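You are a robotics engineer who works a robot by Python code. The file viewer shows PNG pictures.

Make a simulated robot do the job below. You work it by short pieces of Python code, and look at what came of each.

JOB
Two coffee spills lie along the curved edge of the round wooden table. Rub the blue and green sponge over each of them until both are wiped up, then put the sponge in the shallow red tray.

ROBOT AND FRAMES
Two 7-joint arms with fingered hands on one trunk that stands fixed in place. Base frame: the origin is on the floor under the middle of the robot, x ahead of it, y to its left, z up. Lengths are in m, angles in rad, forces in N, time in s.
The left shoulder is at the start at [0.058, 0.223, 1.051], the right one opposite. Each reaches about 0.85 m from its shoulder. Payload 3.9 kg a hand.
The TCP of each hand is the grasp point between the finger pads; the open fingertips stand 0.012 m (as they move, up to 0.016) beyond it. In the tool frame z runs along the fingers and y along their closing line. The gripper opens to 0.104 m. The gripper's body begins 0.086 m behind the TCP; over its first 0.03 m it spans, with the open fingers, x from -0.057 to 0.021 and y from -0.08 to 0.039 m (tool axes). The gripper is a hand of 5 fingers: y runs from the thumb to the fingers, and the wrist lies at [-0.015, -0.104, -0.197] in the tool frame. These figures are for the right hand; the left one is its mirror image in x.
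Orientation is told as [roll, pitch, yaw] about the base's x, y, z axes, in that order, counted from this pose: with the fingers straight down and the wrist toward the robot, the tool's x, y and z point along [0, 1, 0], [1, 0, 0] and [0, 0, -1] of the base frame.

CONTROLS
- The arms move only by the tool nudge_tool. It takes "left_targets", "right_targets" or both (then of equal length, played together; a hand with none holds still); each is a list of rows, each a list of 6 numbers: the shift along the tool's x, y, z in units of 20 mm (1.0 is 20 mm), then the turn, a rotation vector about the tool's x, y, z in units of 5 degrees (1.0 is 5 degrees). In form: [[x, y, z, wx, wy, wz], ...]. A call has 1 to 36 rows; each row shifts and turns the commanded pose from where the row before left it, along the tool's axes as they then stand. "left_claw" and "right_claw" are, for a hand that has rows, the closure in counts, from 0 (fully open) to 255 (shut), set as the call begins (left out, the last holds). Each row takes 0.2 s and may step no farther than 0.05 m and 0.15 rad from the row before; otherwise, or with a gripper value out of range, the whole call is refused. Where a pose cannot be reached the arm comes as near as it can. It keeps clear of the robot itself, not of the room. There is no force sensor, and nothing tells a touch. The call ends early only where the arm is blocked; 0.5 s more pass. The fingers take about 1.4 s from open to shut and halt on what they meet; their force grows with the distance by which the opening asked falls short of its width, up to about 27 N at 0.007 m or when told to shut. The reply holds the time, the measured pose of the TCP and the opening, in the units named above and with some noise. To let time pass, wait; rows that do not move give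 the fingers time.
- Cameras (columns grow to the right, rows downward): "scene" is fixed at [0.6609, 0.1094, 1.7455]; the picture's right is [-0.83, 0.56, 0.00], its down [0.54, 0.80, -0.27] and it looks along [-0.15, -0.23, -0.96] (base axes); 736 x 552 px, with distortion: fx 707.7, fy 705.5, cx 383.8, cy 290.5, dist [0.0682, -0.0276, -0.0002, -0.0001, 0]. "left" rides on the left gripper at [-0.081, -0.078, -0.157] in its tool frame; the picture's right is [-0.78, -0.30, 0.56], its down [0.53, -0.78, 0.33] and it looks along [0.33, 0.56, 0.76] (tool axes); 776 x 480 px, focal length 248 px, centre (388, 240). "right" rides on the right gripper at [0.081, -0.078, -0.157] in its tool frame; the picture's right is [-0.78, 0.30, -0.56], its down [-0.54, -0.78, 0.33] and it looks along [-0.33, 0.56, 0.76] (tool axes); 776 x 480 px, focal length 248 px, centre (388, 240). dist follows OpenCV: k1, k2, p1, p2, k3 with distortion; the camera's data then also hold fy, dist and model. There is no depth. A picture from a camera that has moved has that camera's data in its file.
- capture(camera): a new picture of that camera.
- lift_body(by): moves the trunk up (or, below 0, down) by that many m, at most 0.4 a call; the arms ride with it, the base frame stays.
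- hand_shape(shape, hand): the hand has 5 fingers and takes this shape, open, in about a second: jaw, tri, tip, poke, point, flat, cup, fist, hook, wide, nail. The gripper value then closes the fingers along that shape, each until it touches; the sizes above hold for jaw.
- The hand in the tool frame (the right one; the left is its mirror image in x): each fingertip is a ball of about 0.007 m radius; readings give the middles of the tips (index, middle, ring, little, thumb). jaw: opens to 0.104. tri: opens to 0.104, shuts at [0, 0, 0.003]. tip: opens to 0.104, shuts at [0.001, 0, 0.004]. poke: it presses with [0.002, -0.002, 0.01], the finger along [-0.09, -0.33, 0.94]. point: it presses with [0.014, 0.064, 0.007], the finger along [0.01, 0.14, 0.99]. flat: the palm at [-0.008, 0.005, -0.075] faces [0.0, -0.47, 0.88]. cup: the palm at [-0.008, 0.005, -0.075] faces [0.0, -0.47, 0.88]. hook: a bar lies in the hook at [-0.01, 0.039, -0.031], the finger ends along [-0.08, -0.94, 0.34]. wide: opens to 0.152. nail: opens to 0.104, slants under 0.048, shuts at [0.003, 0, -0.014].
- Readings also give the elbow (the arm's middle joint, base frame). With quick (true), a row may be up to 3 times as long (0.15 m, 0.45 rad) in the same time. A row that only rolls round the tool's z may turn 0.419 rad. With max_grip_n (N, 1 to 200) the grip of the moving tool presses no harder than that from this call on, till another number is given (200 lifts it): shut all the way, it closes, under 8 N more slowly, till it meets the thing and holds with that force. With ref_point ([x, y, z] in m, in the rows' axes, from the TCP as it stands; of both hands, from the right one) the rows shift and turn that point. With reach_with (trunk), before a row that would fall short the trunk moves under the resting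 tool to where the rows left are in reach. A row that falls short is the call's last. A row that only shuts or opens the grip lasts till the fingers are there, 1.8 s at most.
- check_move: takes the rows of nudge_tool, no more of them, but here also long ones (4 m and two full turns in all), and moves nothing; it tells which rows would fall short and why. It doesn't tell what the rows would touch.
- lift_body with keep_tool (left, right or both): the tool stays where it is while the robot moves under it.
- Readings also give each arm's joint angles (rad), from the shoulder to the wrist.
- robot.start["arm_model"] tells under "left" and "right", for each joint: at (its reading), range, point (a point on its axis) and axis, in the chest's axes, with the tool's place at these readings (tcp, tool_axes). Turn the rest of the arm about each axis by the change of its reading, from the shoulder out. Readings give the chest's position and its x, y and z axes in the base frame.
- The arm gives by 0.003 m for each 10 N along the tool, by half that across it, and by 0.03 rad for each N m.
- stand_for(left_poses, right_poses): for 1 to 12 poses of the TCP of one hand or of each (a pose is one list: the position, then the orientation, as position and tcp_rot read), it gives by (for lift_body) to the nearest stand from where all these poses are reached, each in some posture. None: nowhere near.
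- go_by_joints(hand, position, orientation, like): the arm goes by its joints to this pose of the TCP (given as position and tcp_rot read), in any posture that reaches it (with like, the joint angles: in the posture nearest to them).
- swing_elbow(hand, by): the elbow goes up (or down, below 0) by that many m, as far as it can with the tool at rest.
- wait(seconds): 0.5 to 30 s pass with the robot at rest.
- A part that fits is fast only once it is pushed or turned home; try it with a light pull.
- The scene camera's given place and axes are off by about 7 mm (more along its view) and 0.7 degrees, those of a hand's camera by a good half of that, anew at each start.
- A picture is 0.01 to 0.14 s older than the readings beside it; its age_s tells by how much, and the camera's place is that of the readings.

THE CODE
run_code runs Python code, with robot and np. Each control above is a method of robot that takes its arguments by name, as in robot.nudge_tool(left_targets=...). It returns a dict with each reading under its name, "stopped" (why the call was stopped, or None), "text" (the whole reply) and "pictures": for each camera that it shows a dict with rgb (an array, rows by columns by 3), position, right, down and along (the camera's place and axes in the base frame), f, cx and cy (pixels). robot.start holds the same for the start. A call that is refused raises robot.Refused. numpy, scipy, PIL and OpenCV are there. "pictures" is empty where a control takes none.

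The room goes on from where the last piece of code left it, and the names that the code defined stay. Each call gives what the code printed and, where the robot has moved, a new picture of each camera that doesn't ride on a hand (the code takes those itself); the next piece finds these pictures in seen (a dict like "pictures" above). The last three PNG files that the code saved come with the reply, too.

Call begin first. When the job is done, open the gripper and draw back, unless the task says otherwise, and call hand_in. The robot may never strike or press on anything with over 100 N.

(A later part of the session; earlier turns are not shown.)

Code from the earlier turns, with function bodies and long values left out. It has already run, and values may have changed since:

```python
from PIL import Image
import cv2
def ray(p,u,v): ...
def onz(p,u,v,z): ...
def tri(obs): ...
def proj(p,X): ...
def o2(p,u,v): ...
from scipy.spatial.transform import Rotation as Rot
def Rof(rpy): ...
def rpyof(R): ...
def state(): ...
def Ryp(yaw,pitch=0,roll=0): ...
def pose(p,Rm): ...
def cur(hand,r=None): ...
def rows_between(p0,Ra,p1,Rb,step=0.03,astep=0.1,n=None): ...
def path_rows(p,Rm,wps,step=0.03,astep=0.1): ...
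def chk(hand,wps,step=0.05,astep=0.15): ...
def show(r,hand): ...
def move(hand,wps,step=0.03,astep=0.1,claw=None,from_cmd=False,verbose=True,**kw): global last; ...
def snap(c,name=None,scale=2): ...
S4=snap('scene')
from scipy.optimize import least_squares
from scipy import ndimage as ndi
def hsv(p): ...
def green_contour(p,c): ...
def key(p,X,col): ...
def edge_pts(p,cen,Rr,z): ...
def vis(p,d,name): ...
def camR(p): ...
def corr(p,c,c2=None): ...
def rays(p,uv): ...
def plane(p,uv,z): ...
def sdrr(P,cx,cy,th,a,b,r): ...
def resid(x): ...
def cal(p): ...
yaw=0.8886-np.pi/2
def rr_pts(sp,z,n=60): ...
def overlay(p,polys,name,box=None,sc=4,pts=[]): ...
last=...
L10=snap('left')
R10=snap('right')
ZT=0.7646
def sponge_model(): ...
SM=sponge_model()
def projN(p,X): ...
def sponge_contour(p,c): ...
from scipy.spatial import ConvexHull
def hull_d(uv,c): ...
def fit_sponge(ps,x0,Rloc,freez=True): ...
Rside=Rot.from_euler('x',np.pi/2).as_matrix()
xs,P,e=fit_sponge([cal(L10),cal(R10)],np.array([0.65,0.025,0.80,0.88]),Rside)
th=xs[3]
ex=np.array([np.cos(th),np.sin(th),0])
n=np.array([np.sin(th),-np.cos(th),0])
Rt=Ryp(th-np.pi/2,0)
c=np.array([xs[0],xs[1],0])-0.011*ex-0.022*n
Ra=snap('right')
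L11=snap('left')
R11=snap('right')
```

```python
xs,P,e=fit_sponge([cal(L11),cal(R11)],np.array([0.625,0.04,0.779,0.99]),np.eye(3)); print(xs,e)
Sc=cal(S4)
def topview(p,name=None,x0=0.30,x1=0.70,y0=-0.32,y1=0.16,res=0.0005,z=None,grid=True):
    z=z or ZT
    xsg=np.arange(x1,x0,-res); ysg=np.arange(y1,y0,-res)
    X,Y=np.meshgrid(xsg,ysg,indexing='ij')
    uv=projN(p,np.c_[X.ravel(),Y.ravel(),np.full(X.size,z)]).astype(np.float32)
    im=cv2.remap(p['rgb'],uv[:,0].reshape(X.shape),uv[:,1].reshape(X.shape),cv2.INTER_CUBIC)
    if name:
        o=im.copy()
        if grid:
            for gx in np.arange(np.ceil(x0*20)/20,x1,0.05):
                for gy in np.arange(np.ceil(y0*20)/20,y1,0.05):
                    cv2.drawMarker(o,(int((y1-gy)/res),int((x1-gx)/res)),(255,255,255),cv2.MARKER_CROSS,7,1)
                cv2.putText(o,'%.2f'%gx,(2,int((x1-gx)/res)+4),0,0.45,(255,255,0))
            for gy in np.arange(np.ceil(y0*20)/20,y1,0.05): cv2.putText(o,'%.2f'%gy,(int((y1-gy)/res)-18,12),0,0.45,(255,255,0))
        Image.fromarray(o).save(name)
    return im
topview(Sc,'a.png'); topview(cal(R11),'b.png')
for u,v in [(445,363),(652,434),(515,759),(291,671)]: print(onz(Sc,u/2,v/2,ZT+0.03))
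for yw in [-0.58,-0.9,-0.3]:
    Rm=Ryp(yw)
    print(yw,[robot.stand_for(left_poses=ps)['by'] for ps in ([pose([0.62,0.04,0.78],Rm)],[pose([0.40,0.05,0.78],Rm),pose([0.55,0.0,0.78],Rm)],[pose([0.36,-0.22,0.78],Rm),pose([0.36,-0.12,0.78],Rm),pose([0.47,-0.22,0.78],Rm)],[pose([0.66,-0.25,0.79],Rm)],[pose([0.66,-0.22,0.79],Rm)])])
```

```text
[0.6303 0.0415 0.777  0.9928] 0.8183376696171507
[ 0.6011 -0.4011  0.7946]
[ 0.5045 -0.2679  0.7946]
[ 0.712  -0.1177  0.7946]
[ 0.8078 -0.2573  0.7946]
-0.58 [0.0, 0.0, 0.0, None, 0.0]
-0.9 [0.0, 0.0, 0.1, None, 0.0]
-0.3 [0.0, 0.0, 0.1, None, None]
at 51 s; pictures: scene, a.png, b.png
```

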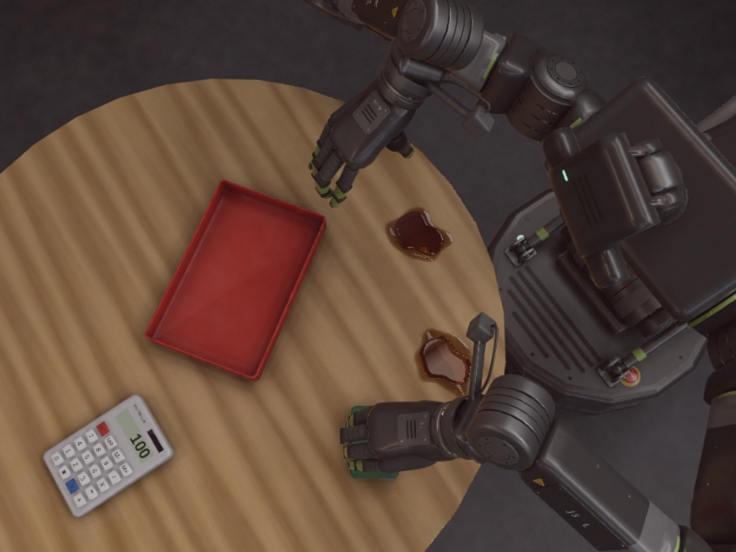

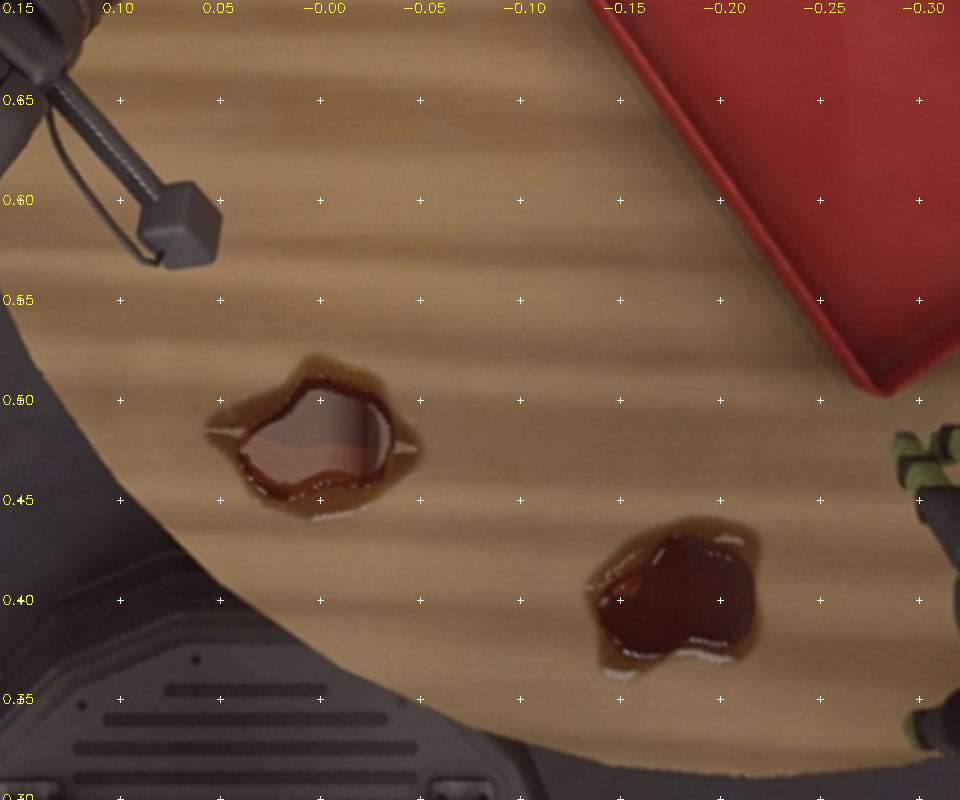

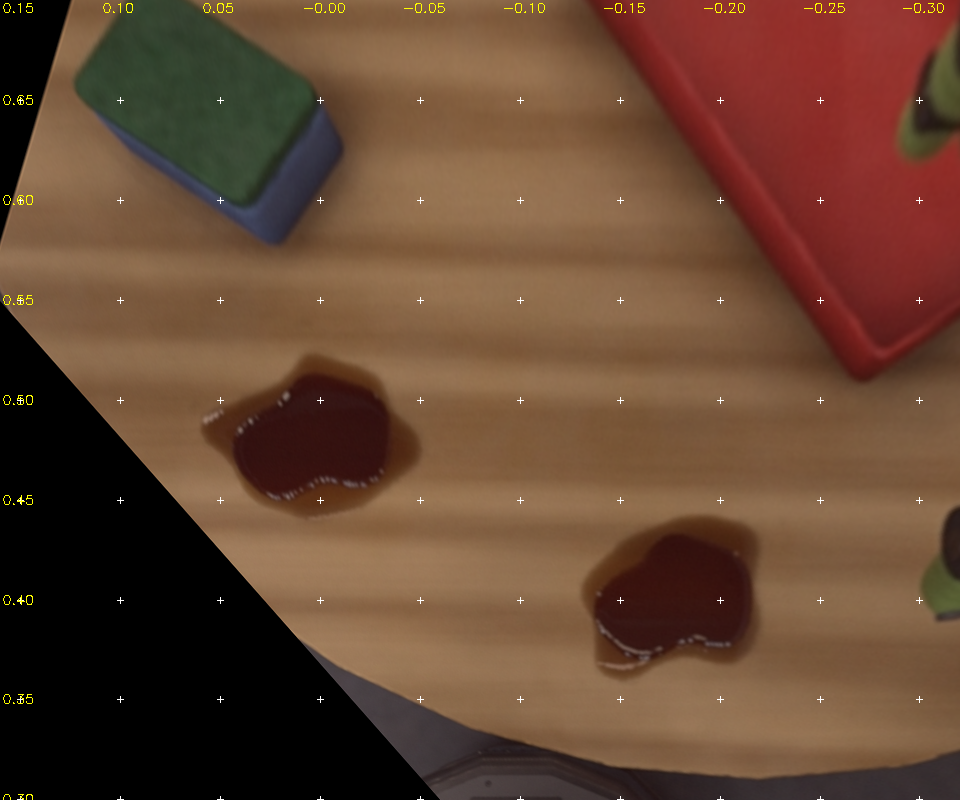

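```python
r=robot.lift_body(by=0.14,keep_tool='both'); last=r; print(r['stopped'],r['chest position'],r['trunk travel left (down, up)'])
r=robot.wait(seconds=0.5); last=r; show(r,'left'); show(r,'right')
wp=[([0.47,-0.44,0.91],Ryp(0.75,-0.15))]
print(chk('right',wp)['text'])
r=move('right',wp)
R12=snap('right','a')
```

```text
None [0.0287, 0.0003, 1.0341] [-0.155, 0.236]
left pos [0.595, 0.0483, 0.8579] rot [-0.002, -0.004, -0.574] w 0.0961 q [1.848, 0.552, -1.585, 1.642, 1.285, -1.037, 0.611] elb [0.3564, 0.3746, 1.0463] stop None t 56.4
right pos [0.4437, -0.2394, 0.9102] rot [0.001, 0.0, -0.001] w 0.104 q [1.787, 1.182, -1.258, 2.34, 1.215, -1.531, 1.129] elb [0.2076, -0.5187, 1.0343] stop None t 56.4
every row is in reach
right fingertips at the last pose, as now bent (base frame): [[0.507, -0.396, 0.917], [0.519, -0.407, 0.916], [0.531, -0.42, 0.92], [0.537, -0.434, 0.939], [0.426, -0.479, 0.901]]
right pos [0.4682, -0.4395, 0.9128] rot [0.002, -0.149, 0.749] w 0.104 q [1.614, 1.576, -1.21, 1.679, 2.084, -1.14, -0.703] elb [0.0852, -0.5504, 1.0299] stop None t 59.3
   err [-0.0018  0.0005  0.0028] [ 0.0008  0.0021 -0.0007]
at 59 s; pictures: scene, a.png
```

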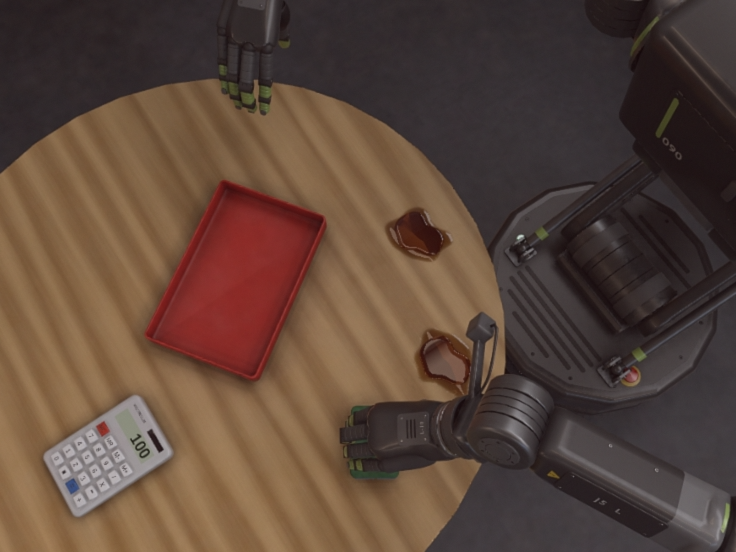

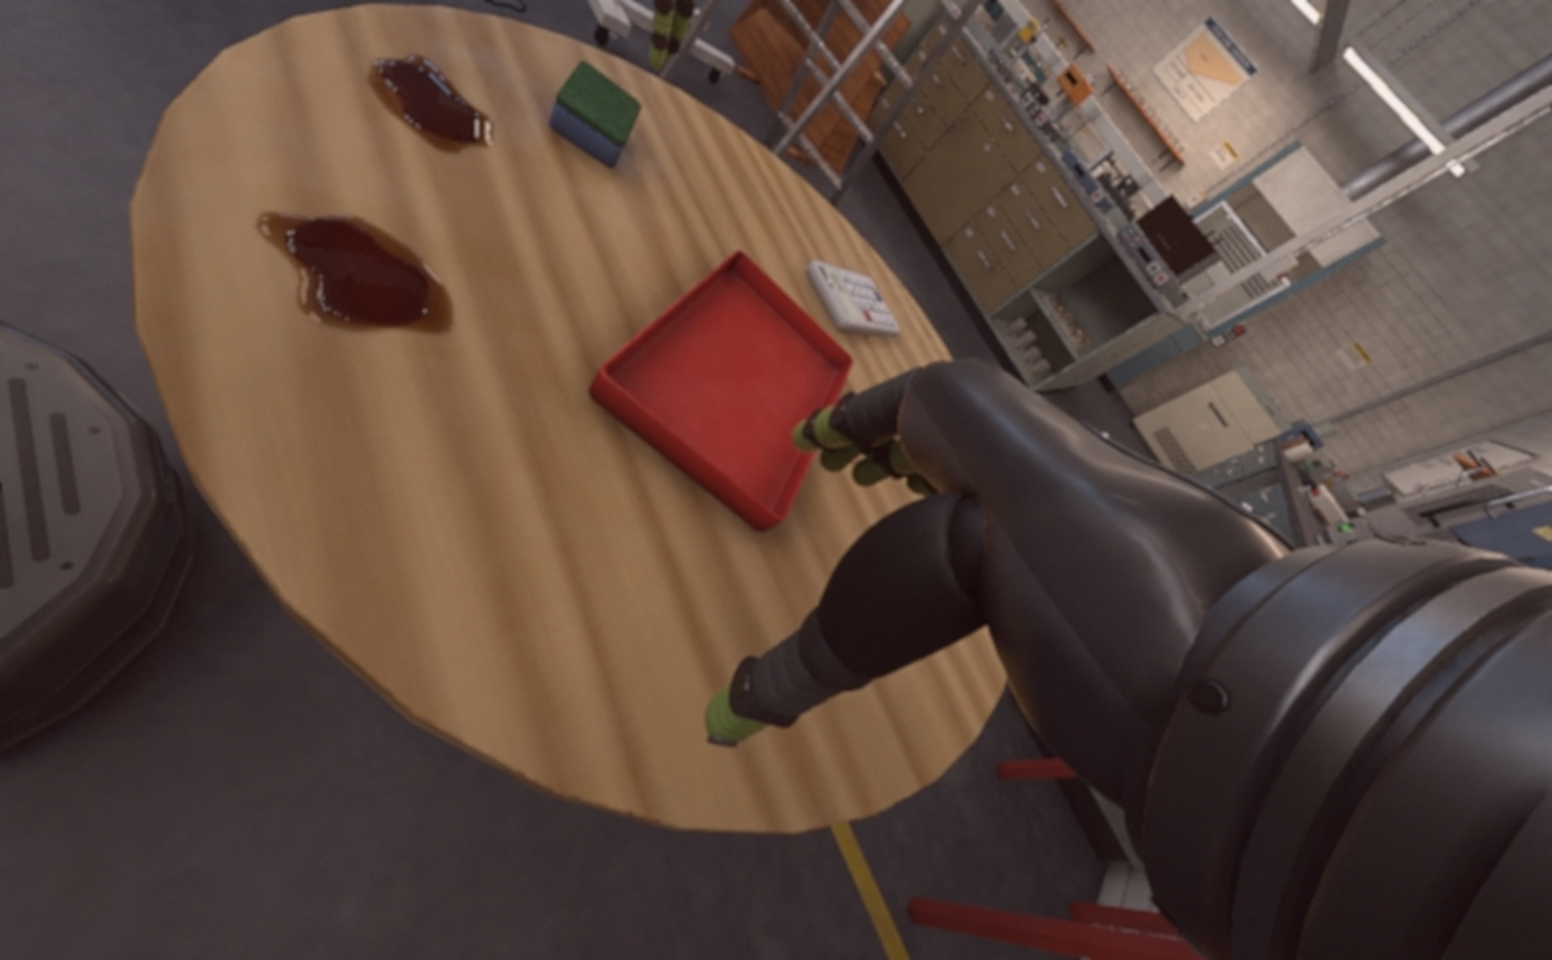

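```python
ZT=0.763
th=xs[3]; ex=np.array([np.cos(th),np.sin(th),0]); n=np.array([np.sin(th),-np.cos(th),0]); Rt=Ryp(th-np.pi/2,0)
c=np.array([xs[0],xs[1],0])-0.006*ex
wp=[(c+[0,0,0.85],Rt),(c+[0,0,0.795],Rt)]
print(chk('left',wp+[(c+[0,0,0.78],Rt)],step=0.02)['text'])
r=move('left',wp,step=0.012)
r=move('left',[(c+[0,0,0.781],Rt)],step=0.005,claw=40)
La=snap('left'); overlay(cal(La),[P[:20],P[20:]],'a.png',(280,170,520,410),4)
Ra=snap('right'); overlay(cal(Ra),[P[:20],P[20:]],'b.png',(230,0,370,110),6)
print(r['left_fingertips'])
```

```text
every row is in reach
left fingertips at the last pose, as now bent (base frame): [[0.673, 0.0, 0.779], [0.682, 0.014, 0.777], [0.692, 0.028, 0.781], [0.698, 0.042, 0.8], [0.577, 0.069, 0.779]]
left pos [0.6276, 0.036, 0.7952] rot [0.001, 0.002, -0.576] w 0.0961 q [1.74, 0.463, -1.63, 1.471, 1.229, -0.922, 0.553] elb [0.3664, 0.3522, 1.0178] stop None t 63.3
   err [ 0.0006 -0.0005  0.0002] [0.0019 0.0011 0.002 ]
left pos [0.6272, 0.0373, 0.7824] rot [0.001, 0.003, -0.576] w 0.0894 q [1.716, 0.464, -1.637, 1.468, 1.204, -0.902, 0.559] elb [0.3697, 0.353, 1.0112] stop None t 64.4
   err [0.0002 0.0008 0.0014] [0.0025 0.002  0.002 ]
[[-0.0064, 0.048, 0.0048], [0.011, 0.0521, 0.0039], [0.0279, 0.0509, -0.0001], [0.0432, 0.051, -0.0162], [0.0004, -0.0458, 0.0042]]
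at 64 s; pictures: scene, a.png, b.png
```

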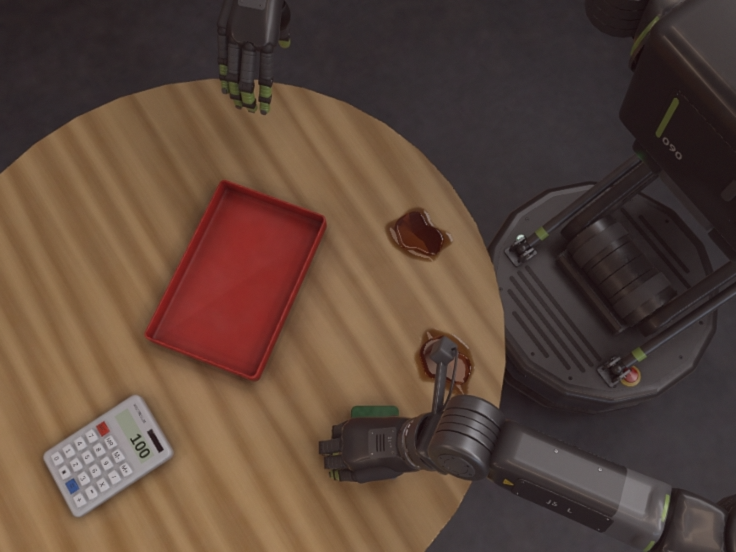

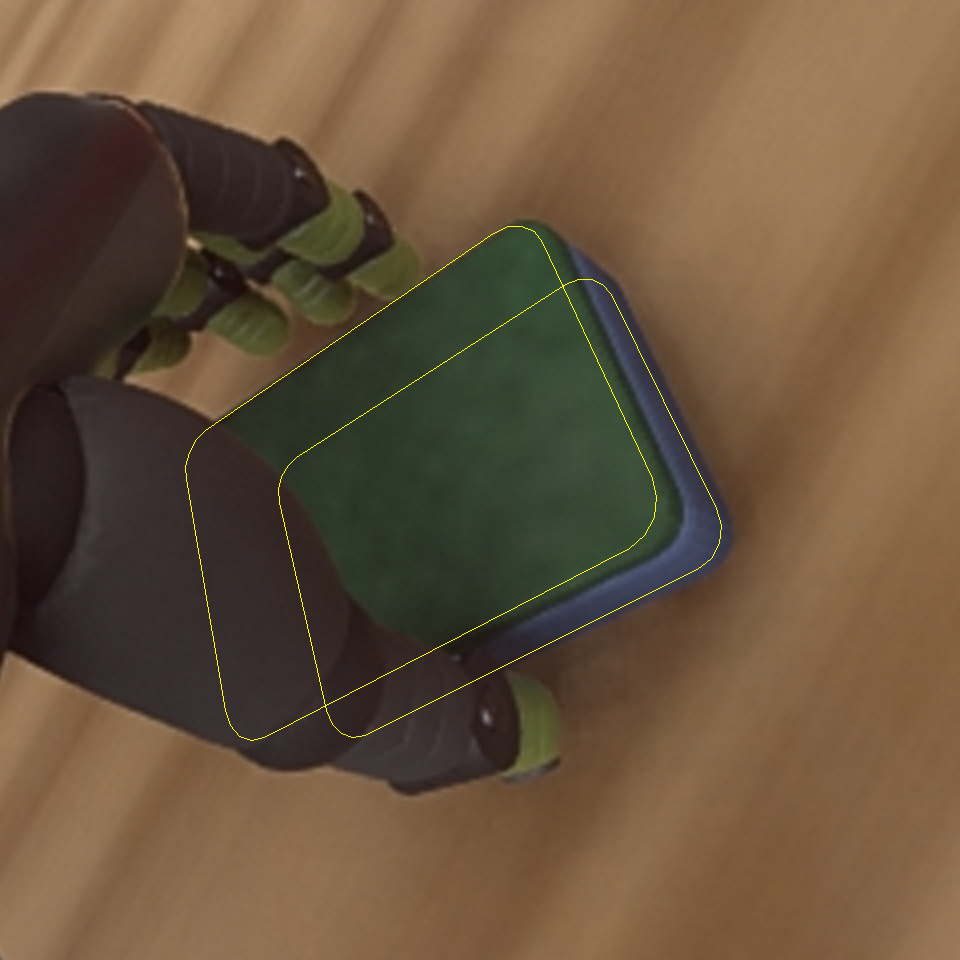

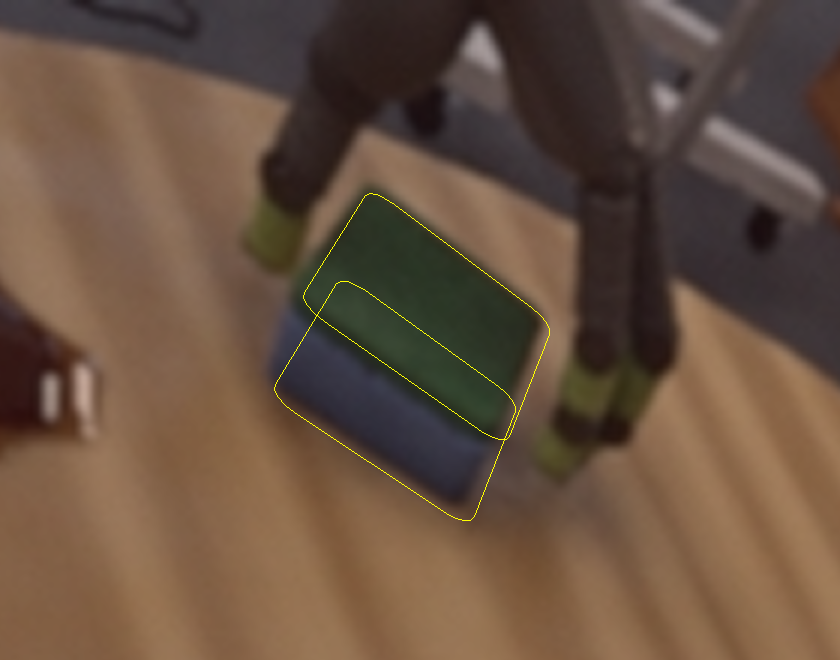

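```python
r=move('left',[(c+[0,0,0.7805],Rt)],step=0.005)
for cl in [90,120,142]:
    r=robot.nudge_tool(left_targets=[[0]*6]*2,left_claw=cl); last=r; print(cl,r['left_width'],r['left_position'],r['left_fingertips'])
r=robot.wait(seconds=1); last=r; print(r['left_width'],r['left_position'],r['left_fingertips'])
La=snap('left'); overlay(cal(La),[],'a.png',(280,170,520,410),4)
Ra=snap('right'); overlay(cal(Ra),[],'b.png',(230,0,370,110),6)
```

```text
left pos [0.6265, 0.0367, 0.7805] rot [0.001, 0.002, -0.576] w 0.0866 q [1.714, 0.461, -1.637, 1.468, 1.199, -0.902, 0.564] elb [0.3647, 0.3539, 1.0084] stop None t 64.9
   err [-0.0005  0.0002  0.    ] [0.0019 0.0011 0.002 ]
90 0.0663 [0.6264, 0.0366, 0.7803] [[-0.0056, 0.042, 0.0045], [0.0111, 0.0411, 0.005], [0.0282, 0.0413, 0.0005], [0.0425, 0.044, -0.012], [0.0, -0.0427, 0.0029]]
120 0.0421 [0.6264, 0.0366, 0.7803] [[-0.0059, 0.0297, 0.0042], [0.0106, 0.0291, 0.0043], [0.0278, 0.0276, -0.0003], [0.0423, 0.0256, -0.0121], [-0.0012, -0.0275, 0.0033]]
142 0.0501 [0.6264, 0.0366, 0.7804] [[-0.0065, 0.0316, 0.0037], [0.0109, 0.0323, 0.0035], [0.0281, 0.0307, 0.0014], [0.0425, 0.0308, -0.0122], [0.0001, -0.0352, 0.0027]]
0.0388 [0.6265, 0.0366, 0.7805] [[-0.007, 0.027, 0.0031], [0.0108, 0.0257, 0.0041], [0.0272, 0.0238, 0.0013], [0.0437, 0.0225, -0.0119], [-0.0012, -0.031, 0.0036]]
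at 70 s; pictures: scene, a.png, b.png
```

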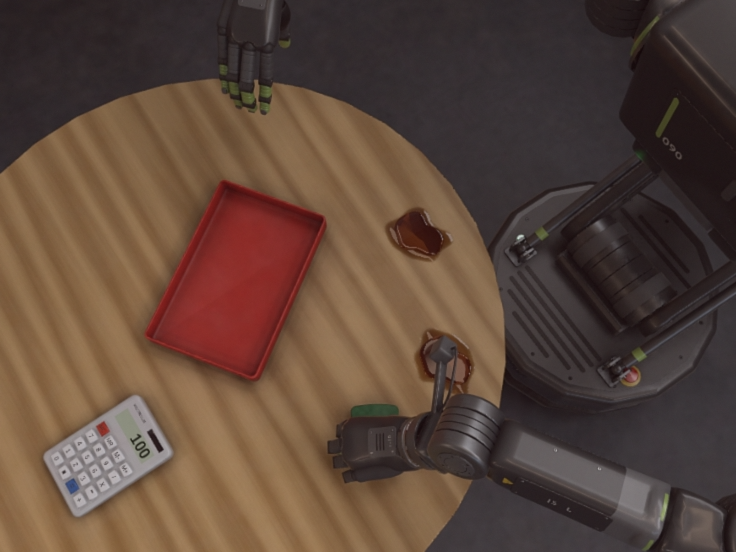

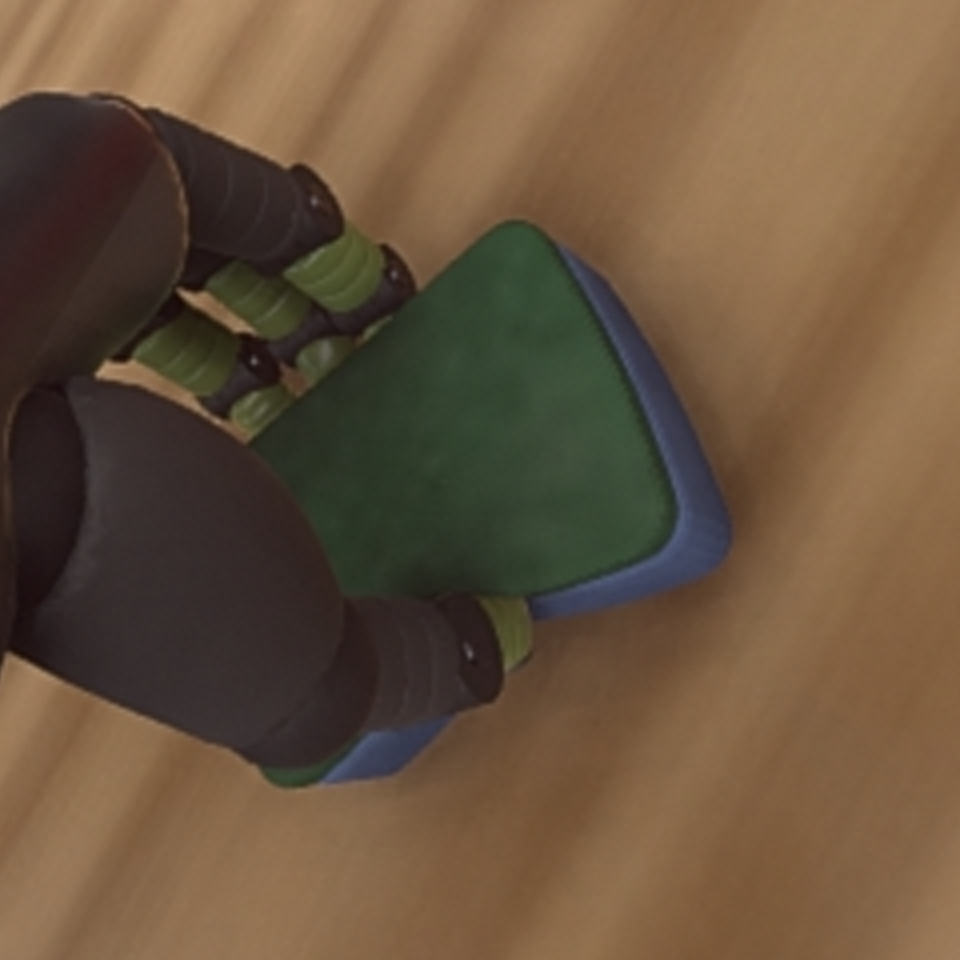

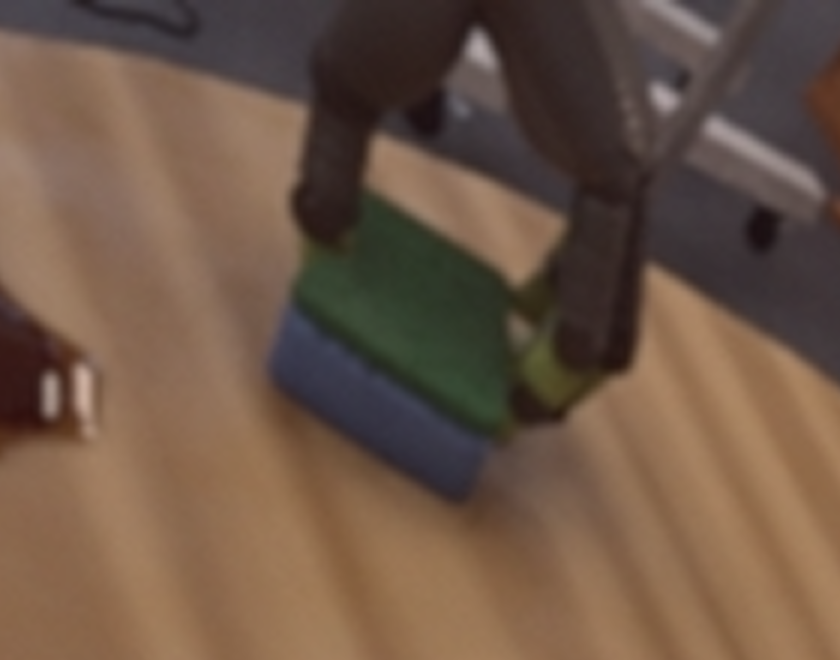

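```python
for i in range(4):
    r=robot.wait(seconds=1); last=r; print(r['t'],r['left_width'],r['left_position'],r['left_fingertips'])
La=snap('left'); overlay(cal(La),[],'a.png',(280,170,520,410),4)
```

```text
70.7 0.0406 [0.6265, 0.0366, 0.7804] [[-0.007, 0.027, 0.0031], [0.0108, 0.0257, 0.0041], [0.0279, 0.0223, 0.0021], [0.0437, 0.0225, -0.0119], [-0.0011, -0.0332, 0.0045]]
71.7 0.0406 [0.6264, 0.0366, 0.7804] [[-0.007, 0.027, 0.0031], [0.0113, 0.0265, 0.0037], [0.0279, 0.0223, 0.0021], [0.0437, 0.0225, -0.0119], [-0.0008, -0.0329, 0.0033]]
72.7 0.0406 [0.6264, 0.0366, 0.7804] [[-0.007, 0.027, 0.0031], [0.0113, 0.0265, 0.0037], [0.0279, 0.0223, 0.0021], [0.0437, 0.0225, -0.0119], [-0.0008, -0.0329, 0.0033]]
73.7 0.0406 [0.6264, 0.0366, 0.7804] [[-0.007, 0.027, 0.0031], [0.0113, 0.0265, 0.0037], [0.0279, 0.0223, 0.0021], [0.0437, 0.0225, -0.0119], [-0.0008, -0.0329, 0.0033]]
at 74 s; pictures: scene, a.png
```

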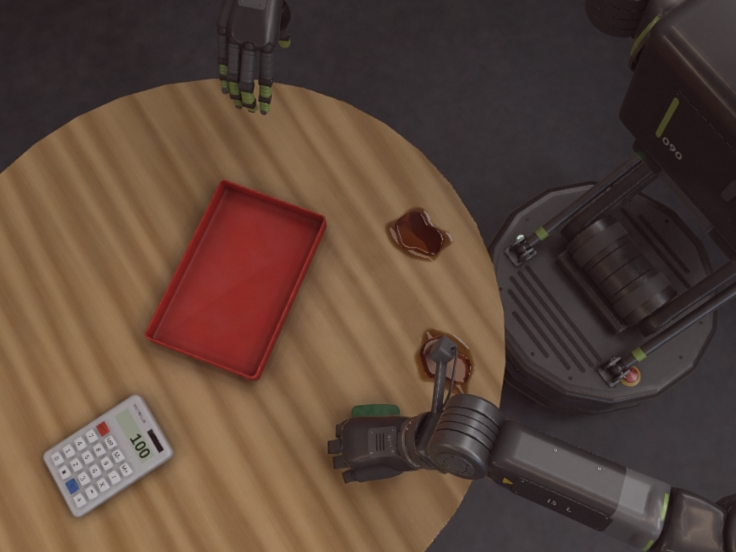

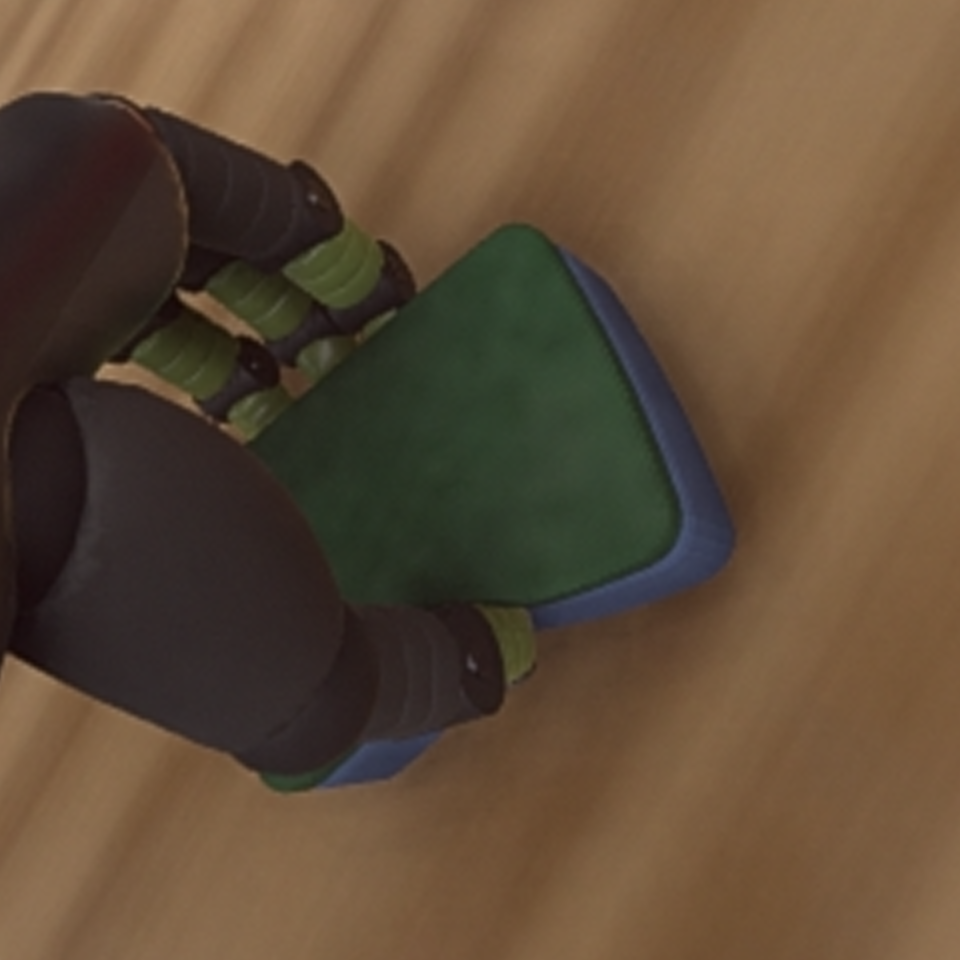

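```python
pg,Rgr=cur('left'); ZG=0.7804
r=move('left',[(pg+[0,0,0.03],Rt)],step=0.008); print(r['left_fingertips'])
OFF=np.array([0.005,-0.003,0])   # sponge centre in tool frame
def tcp_for(xy,z,Rm):
    o=Rm@OFF; return np.array([xy[0]-o[0],xy[1]-o[1],z])
RA=Ryp(-0.58)
uy=RA[:,1][:2]; ux=RA[:,0][:2]
cA=np.array([0.481,0.003]); cB=np.array([0.402,-0.176])
wp=[(tcp_for(cA-0.06*uy,ZG+0.03,RA),RA)]
print(chk('left',wp+[(tcp_for(cA-0.06*uy,ZG-0.003,RA),RA),(tcp_for(cA+0.07*uy,ZG-0.003,RA),RA),(tcp_for(cB+0.06*uy,ZG-0.003,RA),RA),(tcp_for(cB-0.07*uy,ZG-0.003,RA),RA)])['text'])
r=move('left',wp,step=0.02); print(r['left_fingertips'])
La=snap('left'); overlay(cal(La),[],'a.png',(280,130,560,410),4)
Ra=snap('right'); overlay(cal(Ra),[],'b.png',(80,0,370,190),4)
```

```text
left pos [0.625, 0.0362, 0.81] rot [0.001, -0.004, -0.584] w 0.0407 q [1.752, 0.473, -1.604, 1.485, 1.241, -0.946, 0.538] elb [0.3692, 0.3555, 1.0206] stop None t 74.9
   err [-0.0014 -0.0004 -0.0004] [-0.0014 -0.0039 -0.006 ]
[[-0.007, 0.027, 0.0031], [0.0113, 0.0265, 0.0037], [0.0279, 0.0223, 0.0021], [0.0437, 0.0225, -0.0119], [-0.0008, -0.0329, 0.0033]]
every row is in reach
left fingertips at the last pose, as now bent (base frame): [[0.364, -0.164, 0.773], [0.373, -0.149, 0.773], [0.379, -0.133, 0.776], [0.387, -0.12, 0.789], [0.316, -0.127, 0.774]]
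left pos [0.4316, 0.0302, 0.8089] rot [0.003, -0.006, -0.581] w 0.0407 q [1.758, 0.646, -1.641, 2.244, 0.929, -1.201, 1.145] elb [0.3424, 0.4064, 1.0261] stop None t 77.4
   err [ 0.001   0.0001 -0.0015] [-0.0008 -0.0067 -0.001 ]
[[-0.007, 0.027, 0.0031], [0.0113, 0.0265, 0.0037], [0.0279, 0.0223, 0.0021], [0.0437, 0.0225, -0.0119], [-0.0008, -0.0329, 0.0033]]
at 77 s; pictures: scene, a.png, b.png
```

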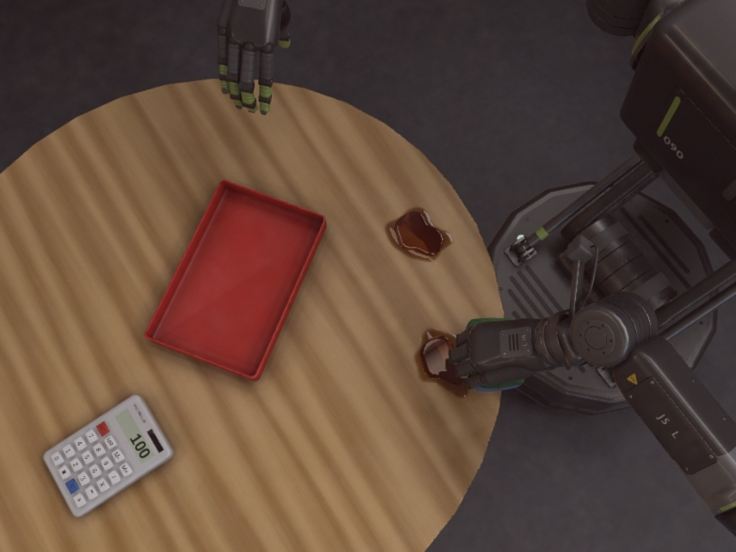

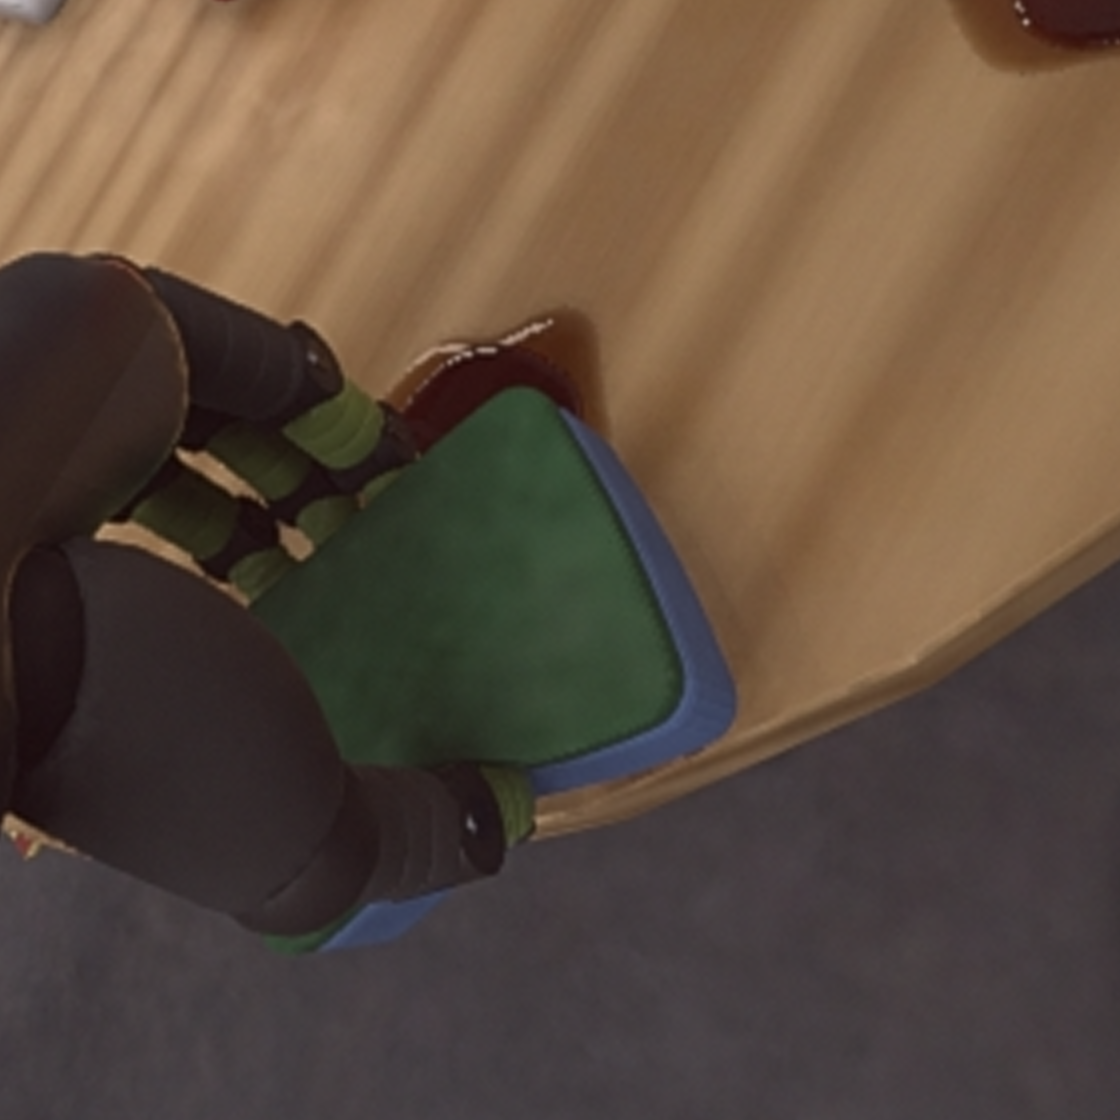

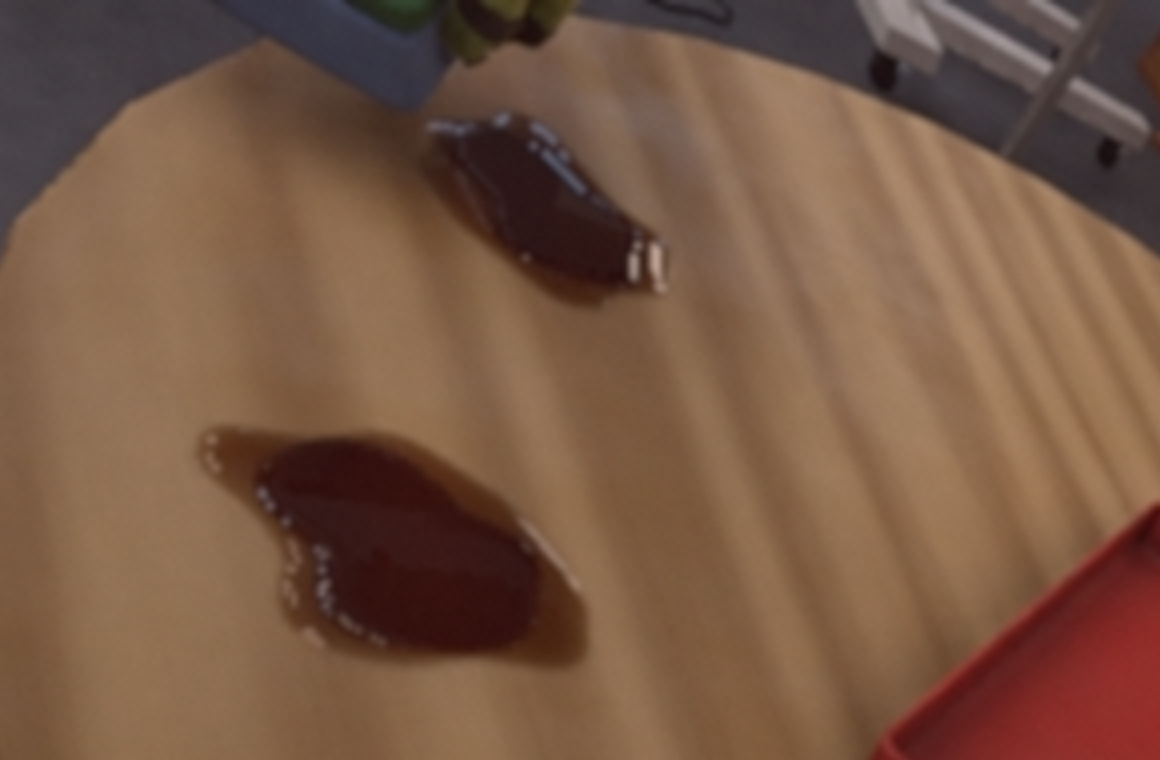

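```python
ZW=ZG-0.003
r=move('left',[(tcp_for(cA-0.052*uy,ZG+0.008,RA),RA)],step=0.008)
r=move('left',[(tcp_for(cA-0.052*uy,ZW,RA),RA)],step=0.004); print(r['left_fingertips'])
La=snap('left'); overlay(cal(La),[],'a.png',(280,130,560,410),3)
r=move('left',[(tcp_for(cA+0.075*uy,ZW,RA),RA)],step=0.008,from_cmd=True); print(r['left_fingertips'])
Lb=snap('left'); overlay(cal(Lb),[],'b.png',(280,130,776,480),3)
Ra=snap('right'); overlay(cal(Ra),[],'c.png',(80,0,370,190),4)
```

```text
left pos [0.4375, 0.0247, 0.7882] rot [-0.008, 0.006, -0.577] w 0.0407 q [1.712, 0.623, -1.66, 2.203, 0.888, -1.18, 1.148] elb [0.3435, 0.399, 1.0113] stop None t 78.3
   err [ 0.0002 -0.001  -0.0002] [-0.0034  0.0094  0.003 ]
left pos [0.437, 0.0271, 0.779] rot [0.002, -0.002, -0.576] w 0.0412 q [1.688, 0.623, -1.674, 2.206, 0.838, -1.18, 1.161] elb [0.3448, 0.3966, 1.0048] stop None t 79.2
   err [-0.0003  0.0014  0.0016] [ 0.0006 -0.0028  0.004 ]
[[-0.007, 0.027, 0.0031], [0.0113, 0.0265, 0.0037], [0.0279, 0.0223, 0.0021], [0.0437, 0.0225, -0.0119], [-0.0008, -0.0329, 0.0033]]
left pos [0.543, -0.0429, 0.7803] rot [0.002, -0.001, -0.576] w 0.0416 q [1.714, 0.354, -1.658, 1.714, 0.986, -1.047, 0.955] elb [0.379, 0.317, 1.0085] stop None t 82.8
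   err [-0.0005  0.001   0.0029] [ 0.0011 -0.0019  0.004 ]
[[-0.007, 0.027, 0.0031], [0.0104, 0.0256, 0.0045], [0.0279, 0.0223, 0.0021], [0.0437, 0.0225, -0.0119], [-0.0008, -0.0329, 0.0033]]
at 83 s; pictures: scene, a.png, b.png, c.png
```

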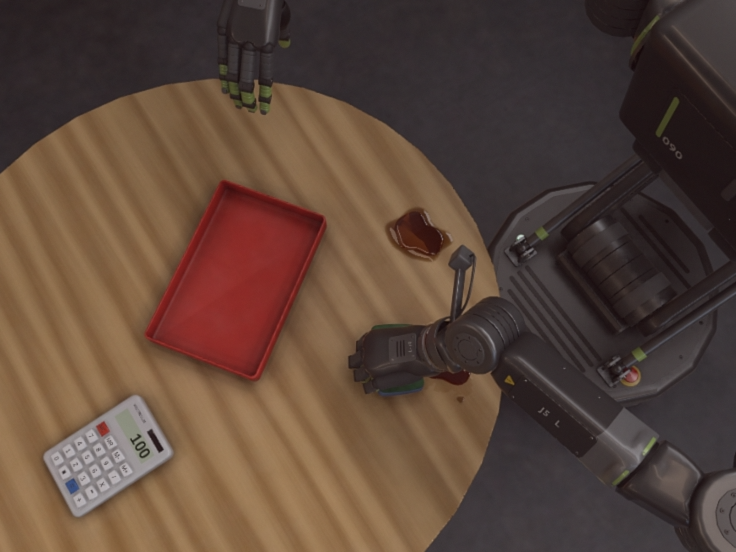

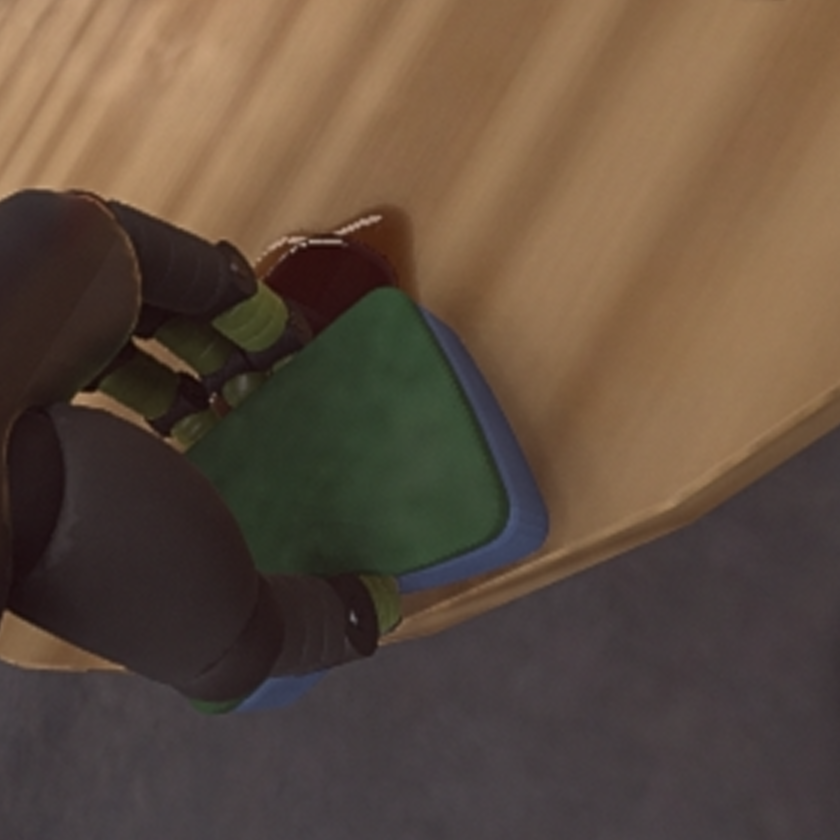

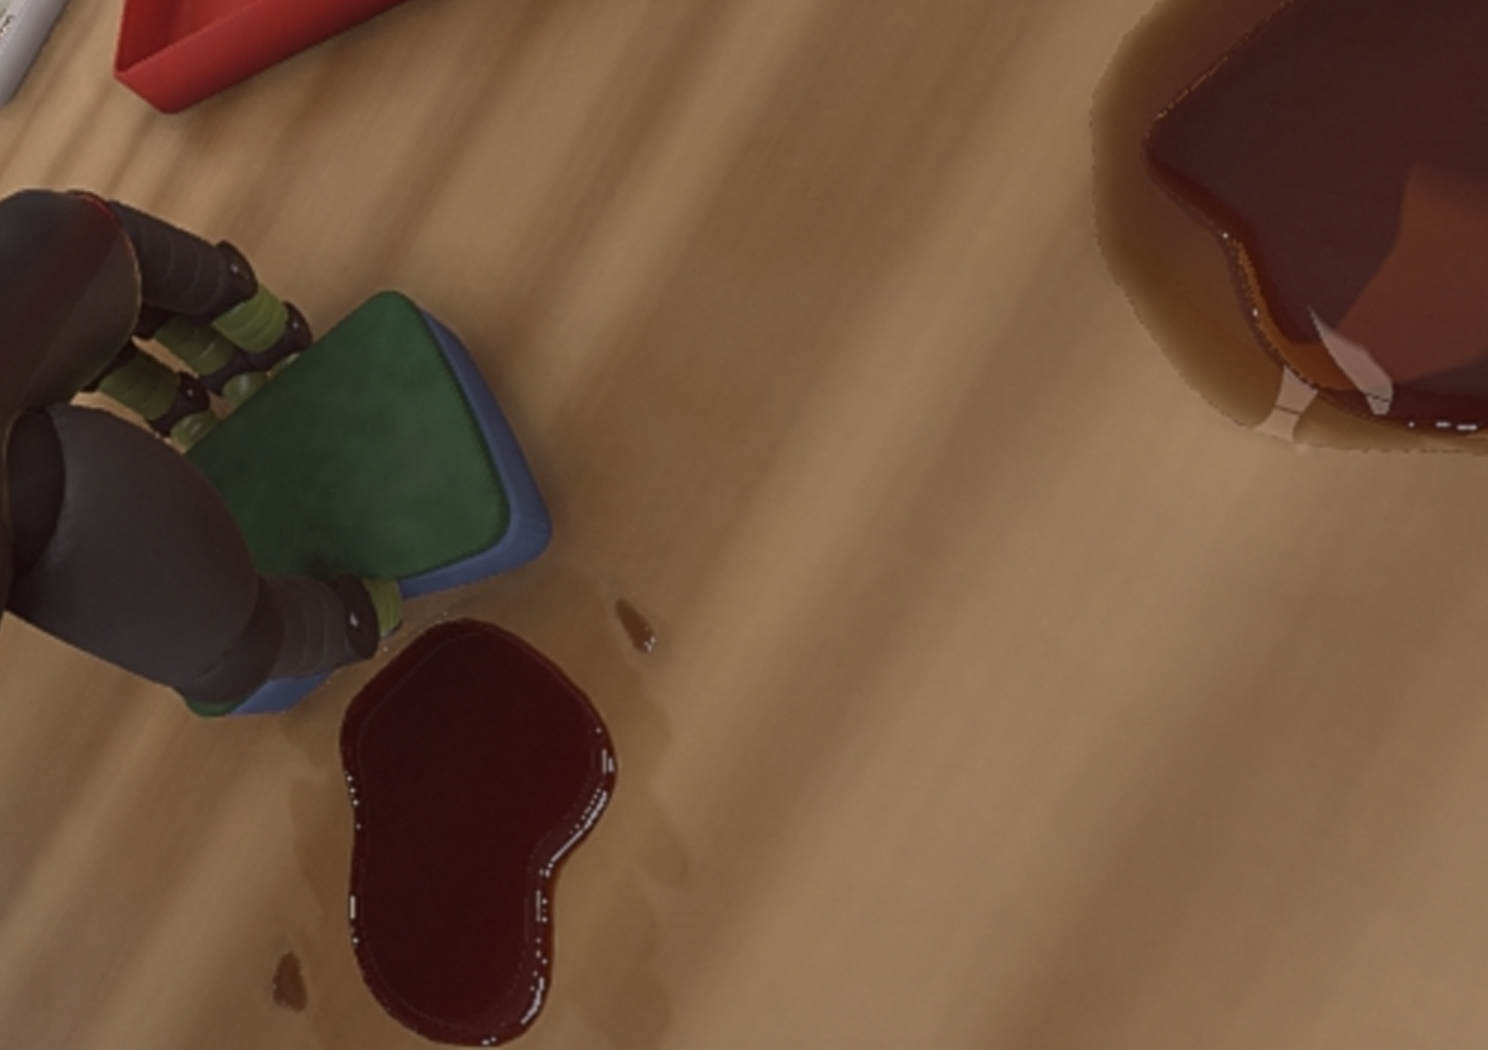

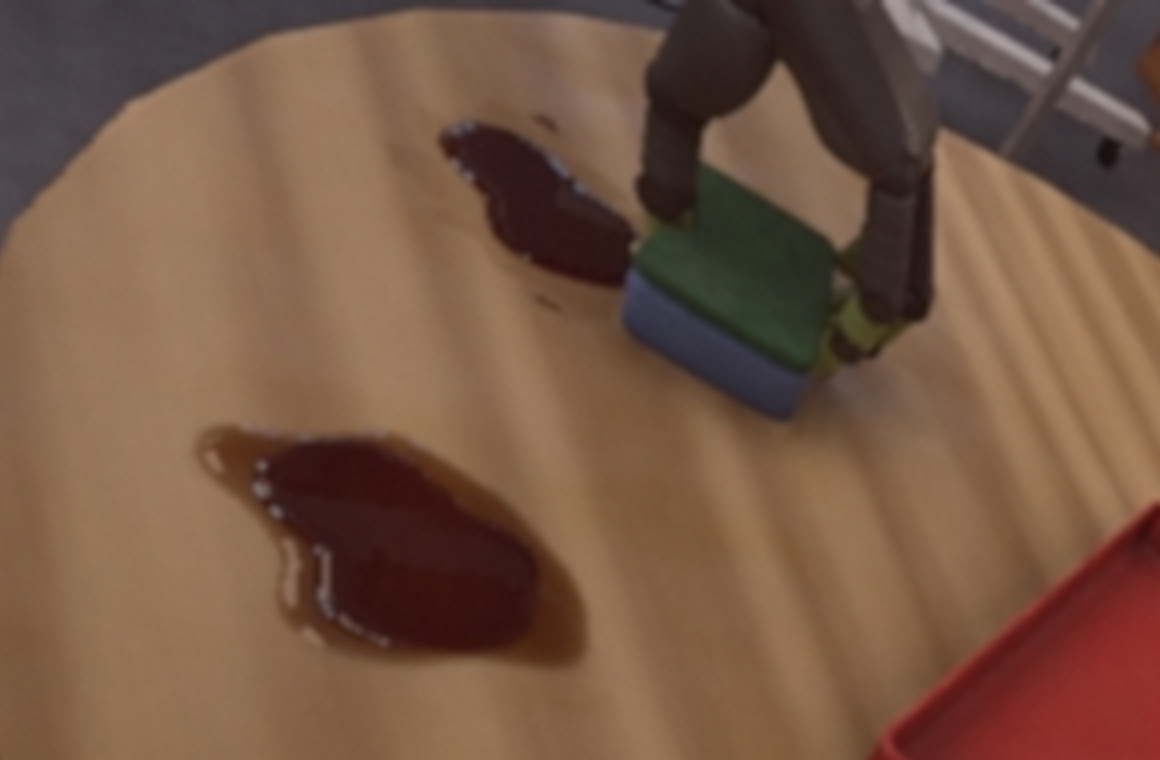

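```python
def rub(c,Rm,pts,z,step=0.012):
    uy=Rm[:,1][:2]; ux=Rm[:,0][:2]
    r=move('left',[(tcp_for(c+a*ux+b*uy,z,Rm),Rm) for a,b in pts],step=step,from_cmd=True); print(r['left_fingertips']); return r
r=rub(cA,RA,[(0.012,0.06),(0.012,-0.05),(-0.012,-0.05),(-0.012,0.075)],ZW)
Lb=snap('left'); overlay(cal(Lb),[],'b.png',(280,130,776,480),3)
Ra=snap('right'); overlay(cal(Ra),[],'c.png',(80,0,370,190),4)
```

```text
left pos [0.5373, -0.053, 0.7801] rot [0.005, 0.001, -0.584] w 0.0413 q [1.707, 0.332, -1.648, 1.716, 0.974, -1.063, 0.965] elb [0.3832, 0.3113, 1.0106] stop None t 88.2
   err [0.0004 0.001  0.0027] [ 0.0047 -0.0019 -0.004 ]
[[-0.007, 0.027, 0.0031], [0.0104, 0.0256, 0.0045], [0.0279, 0.0223, 0.0021], [0.0437, 0.0225, -0.0119], [-0.0008, -0.0329, 0.0033]]
at 88 s; pictures: scene, b.png, c.png
```

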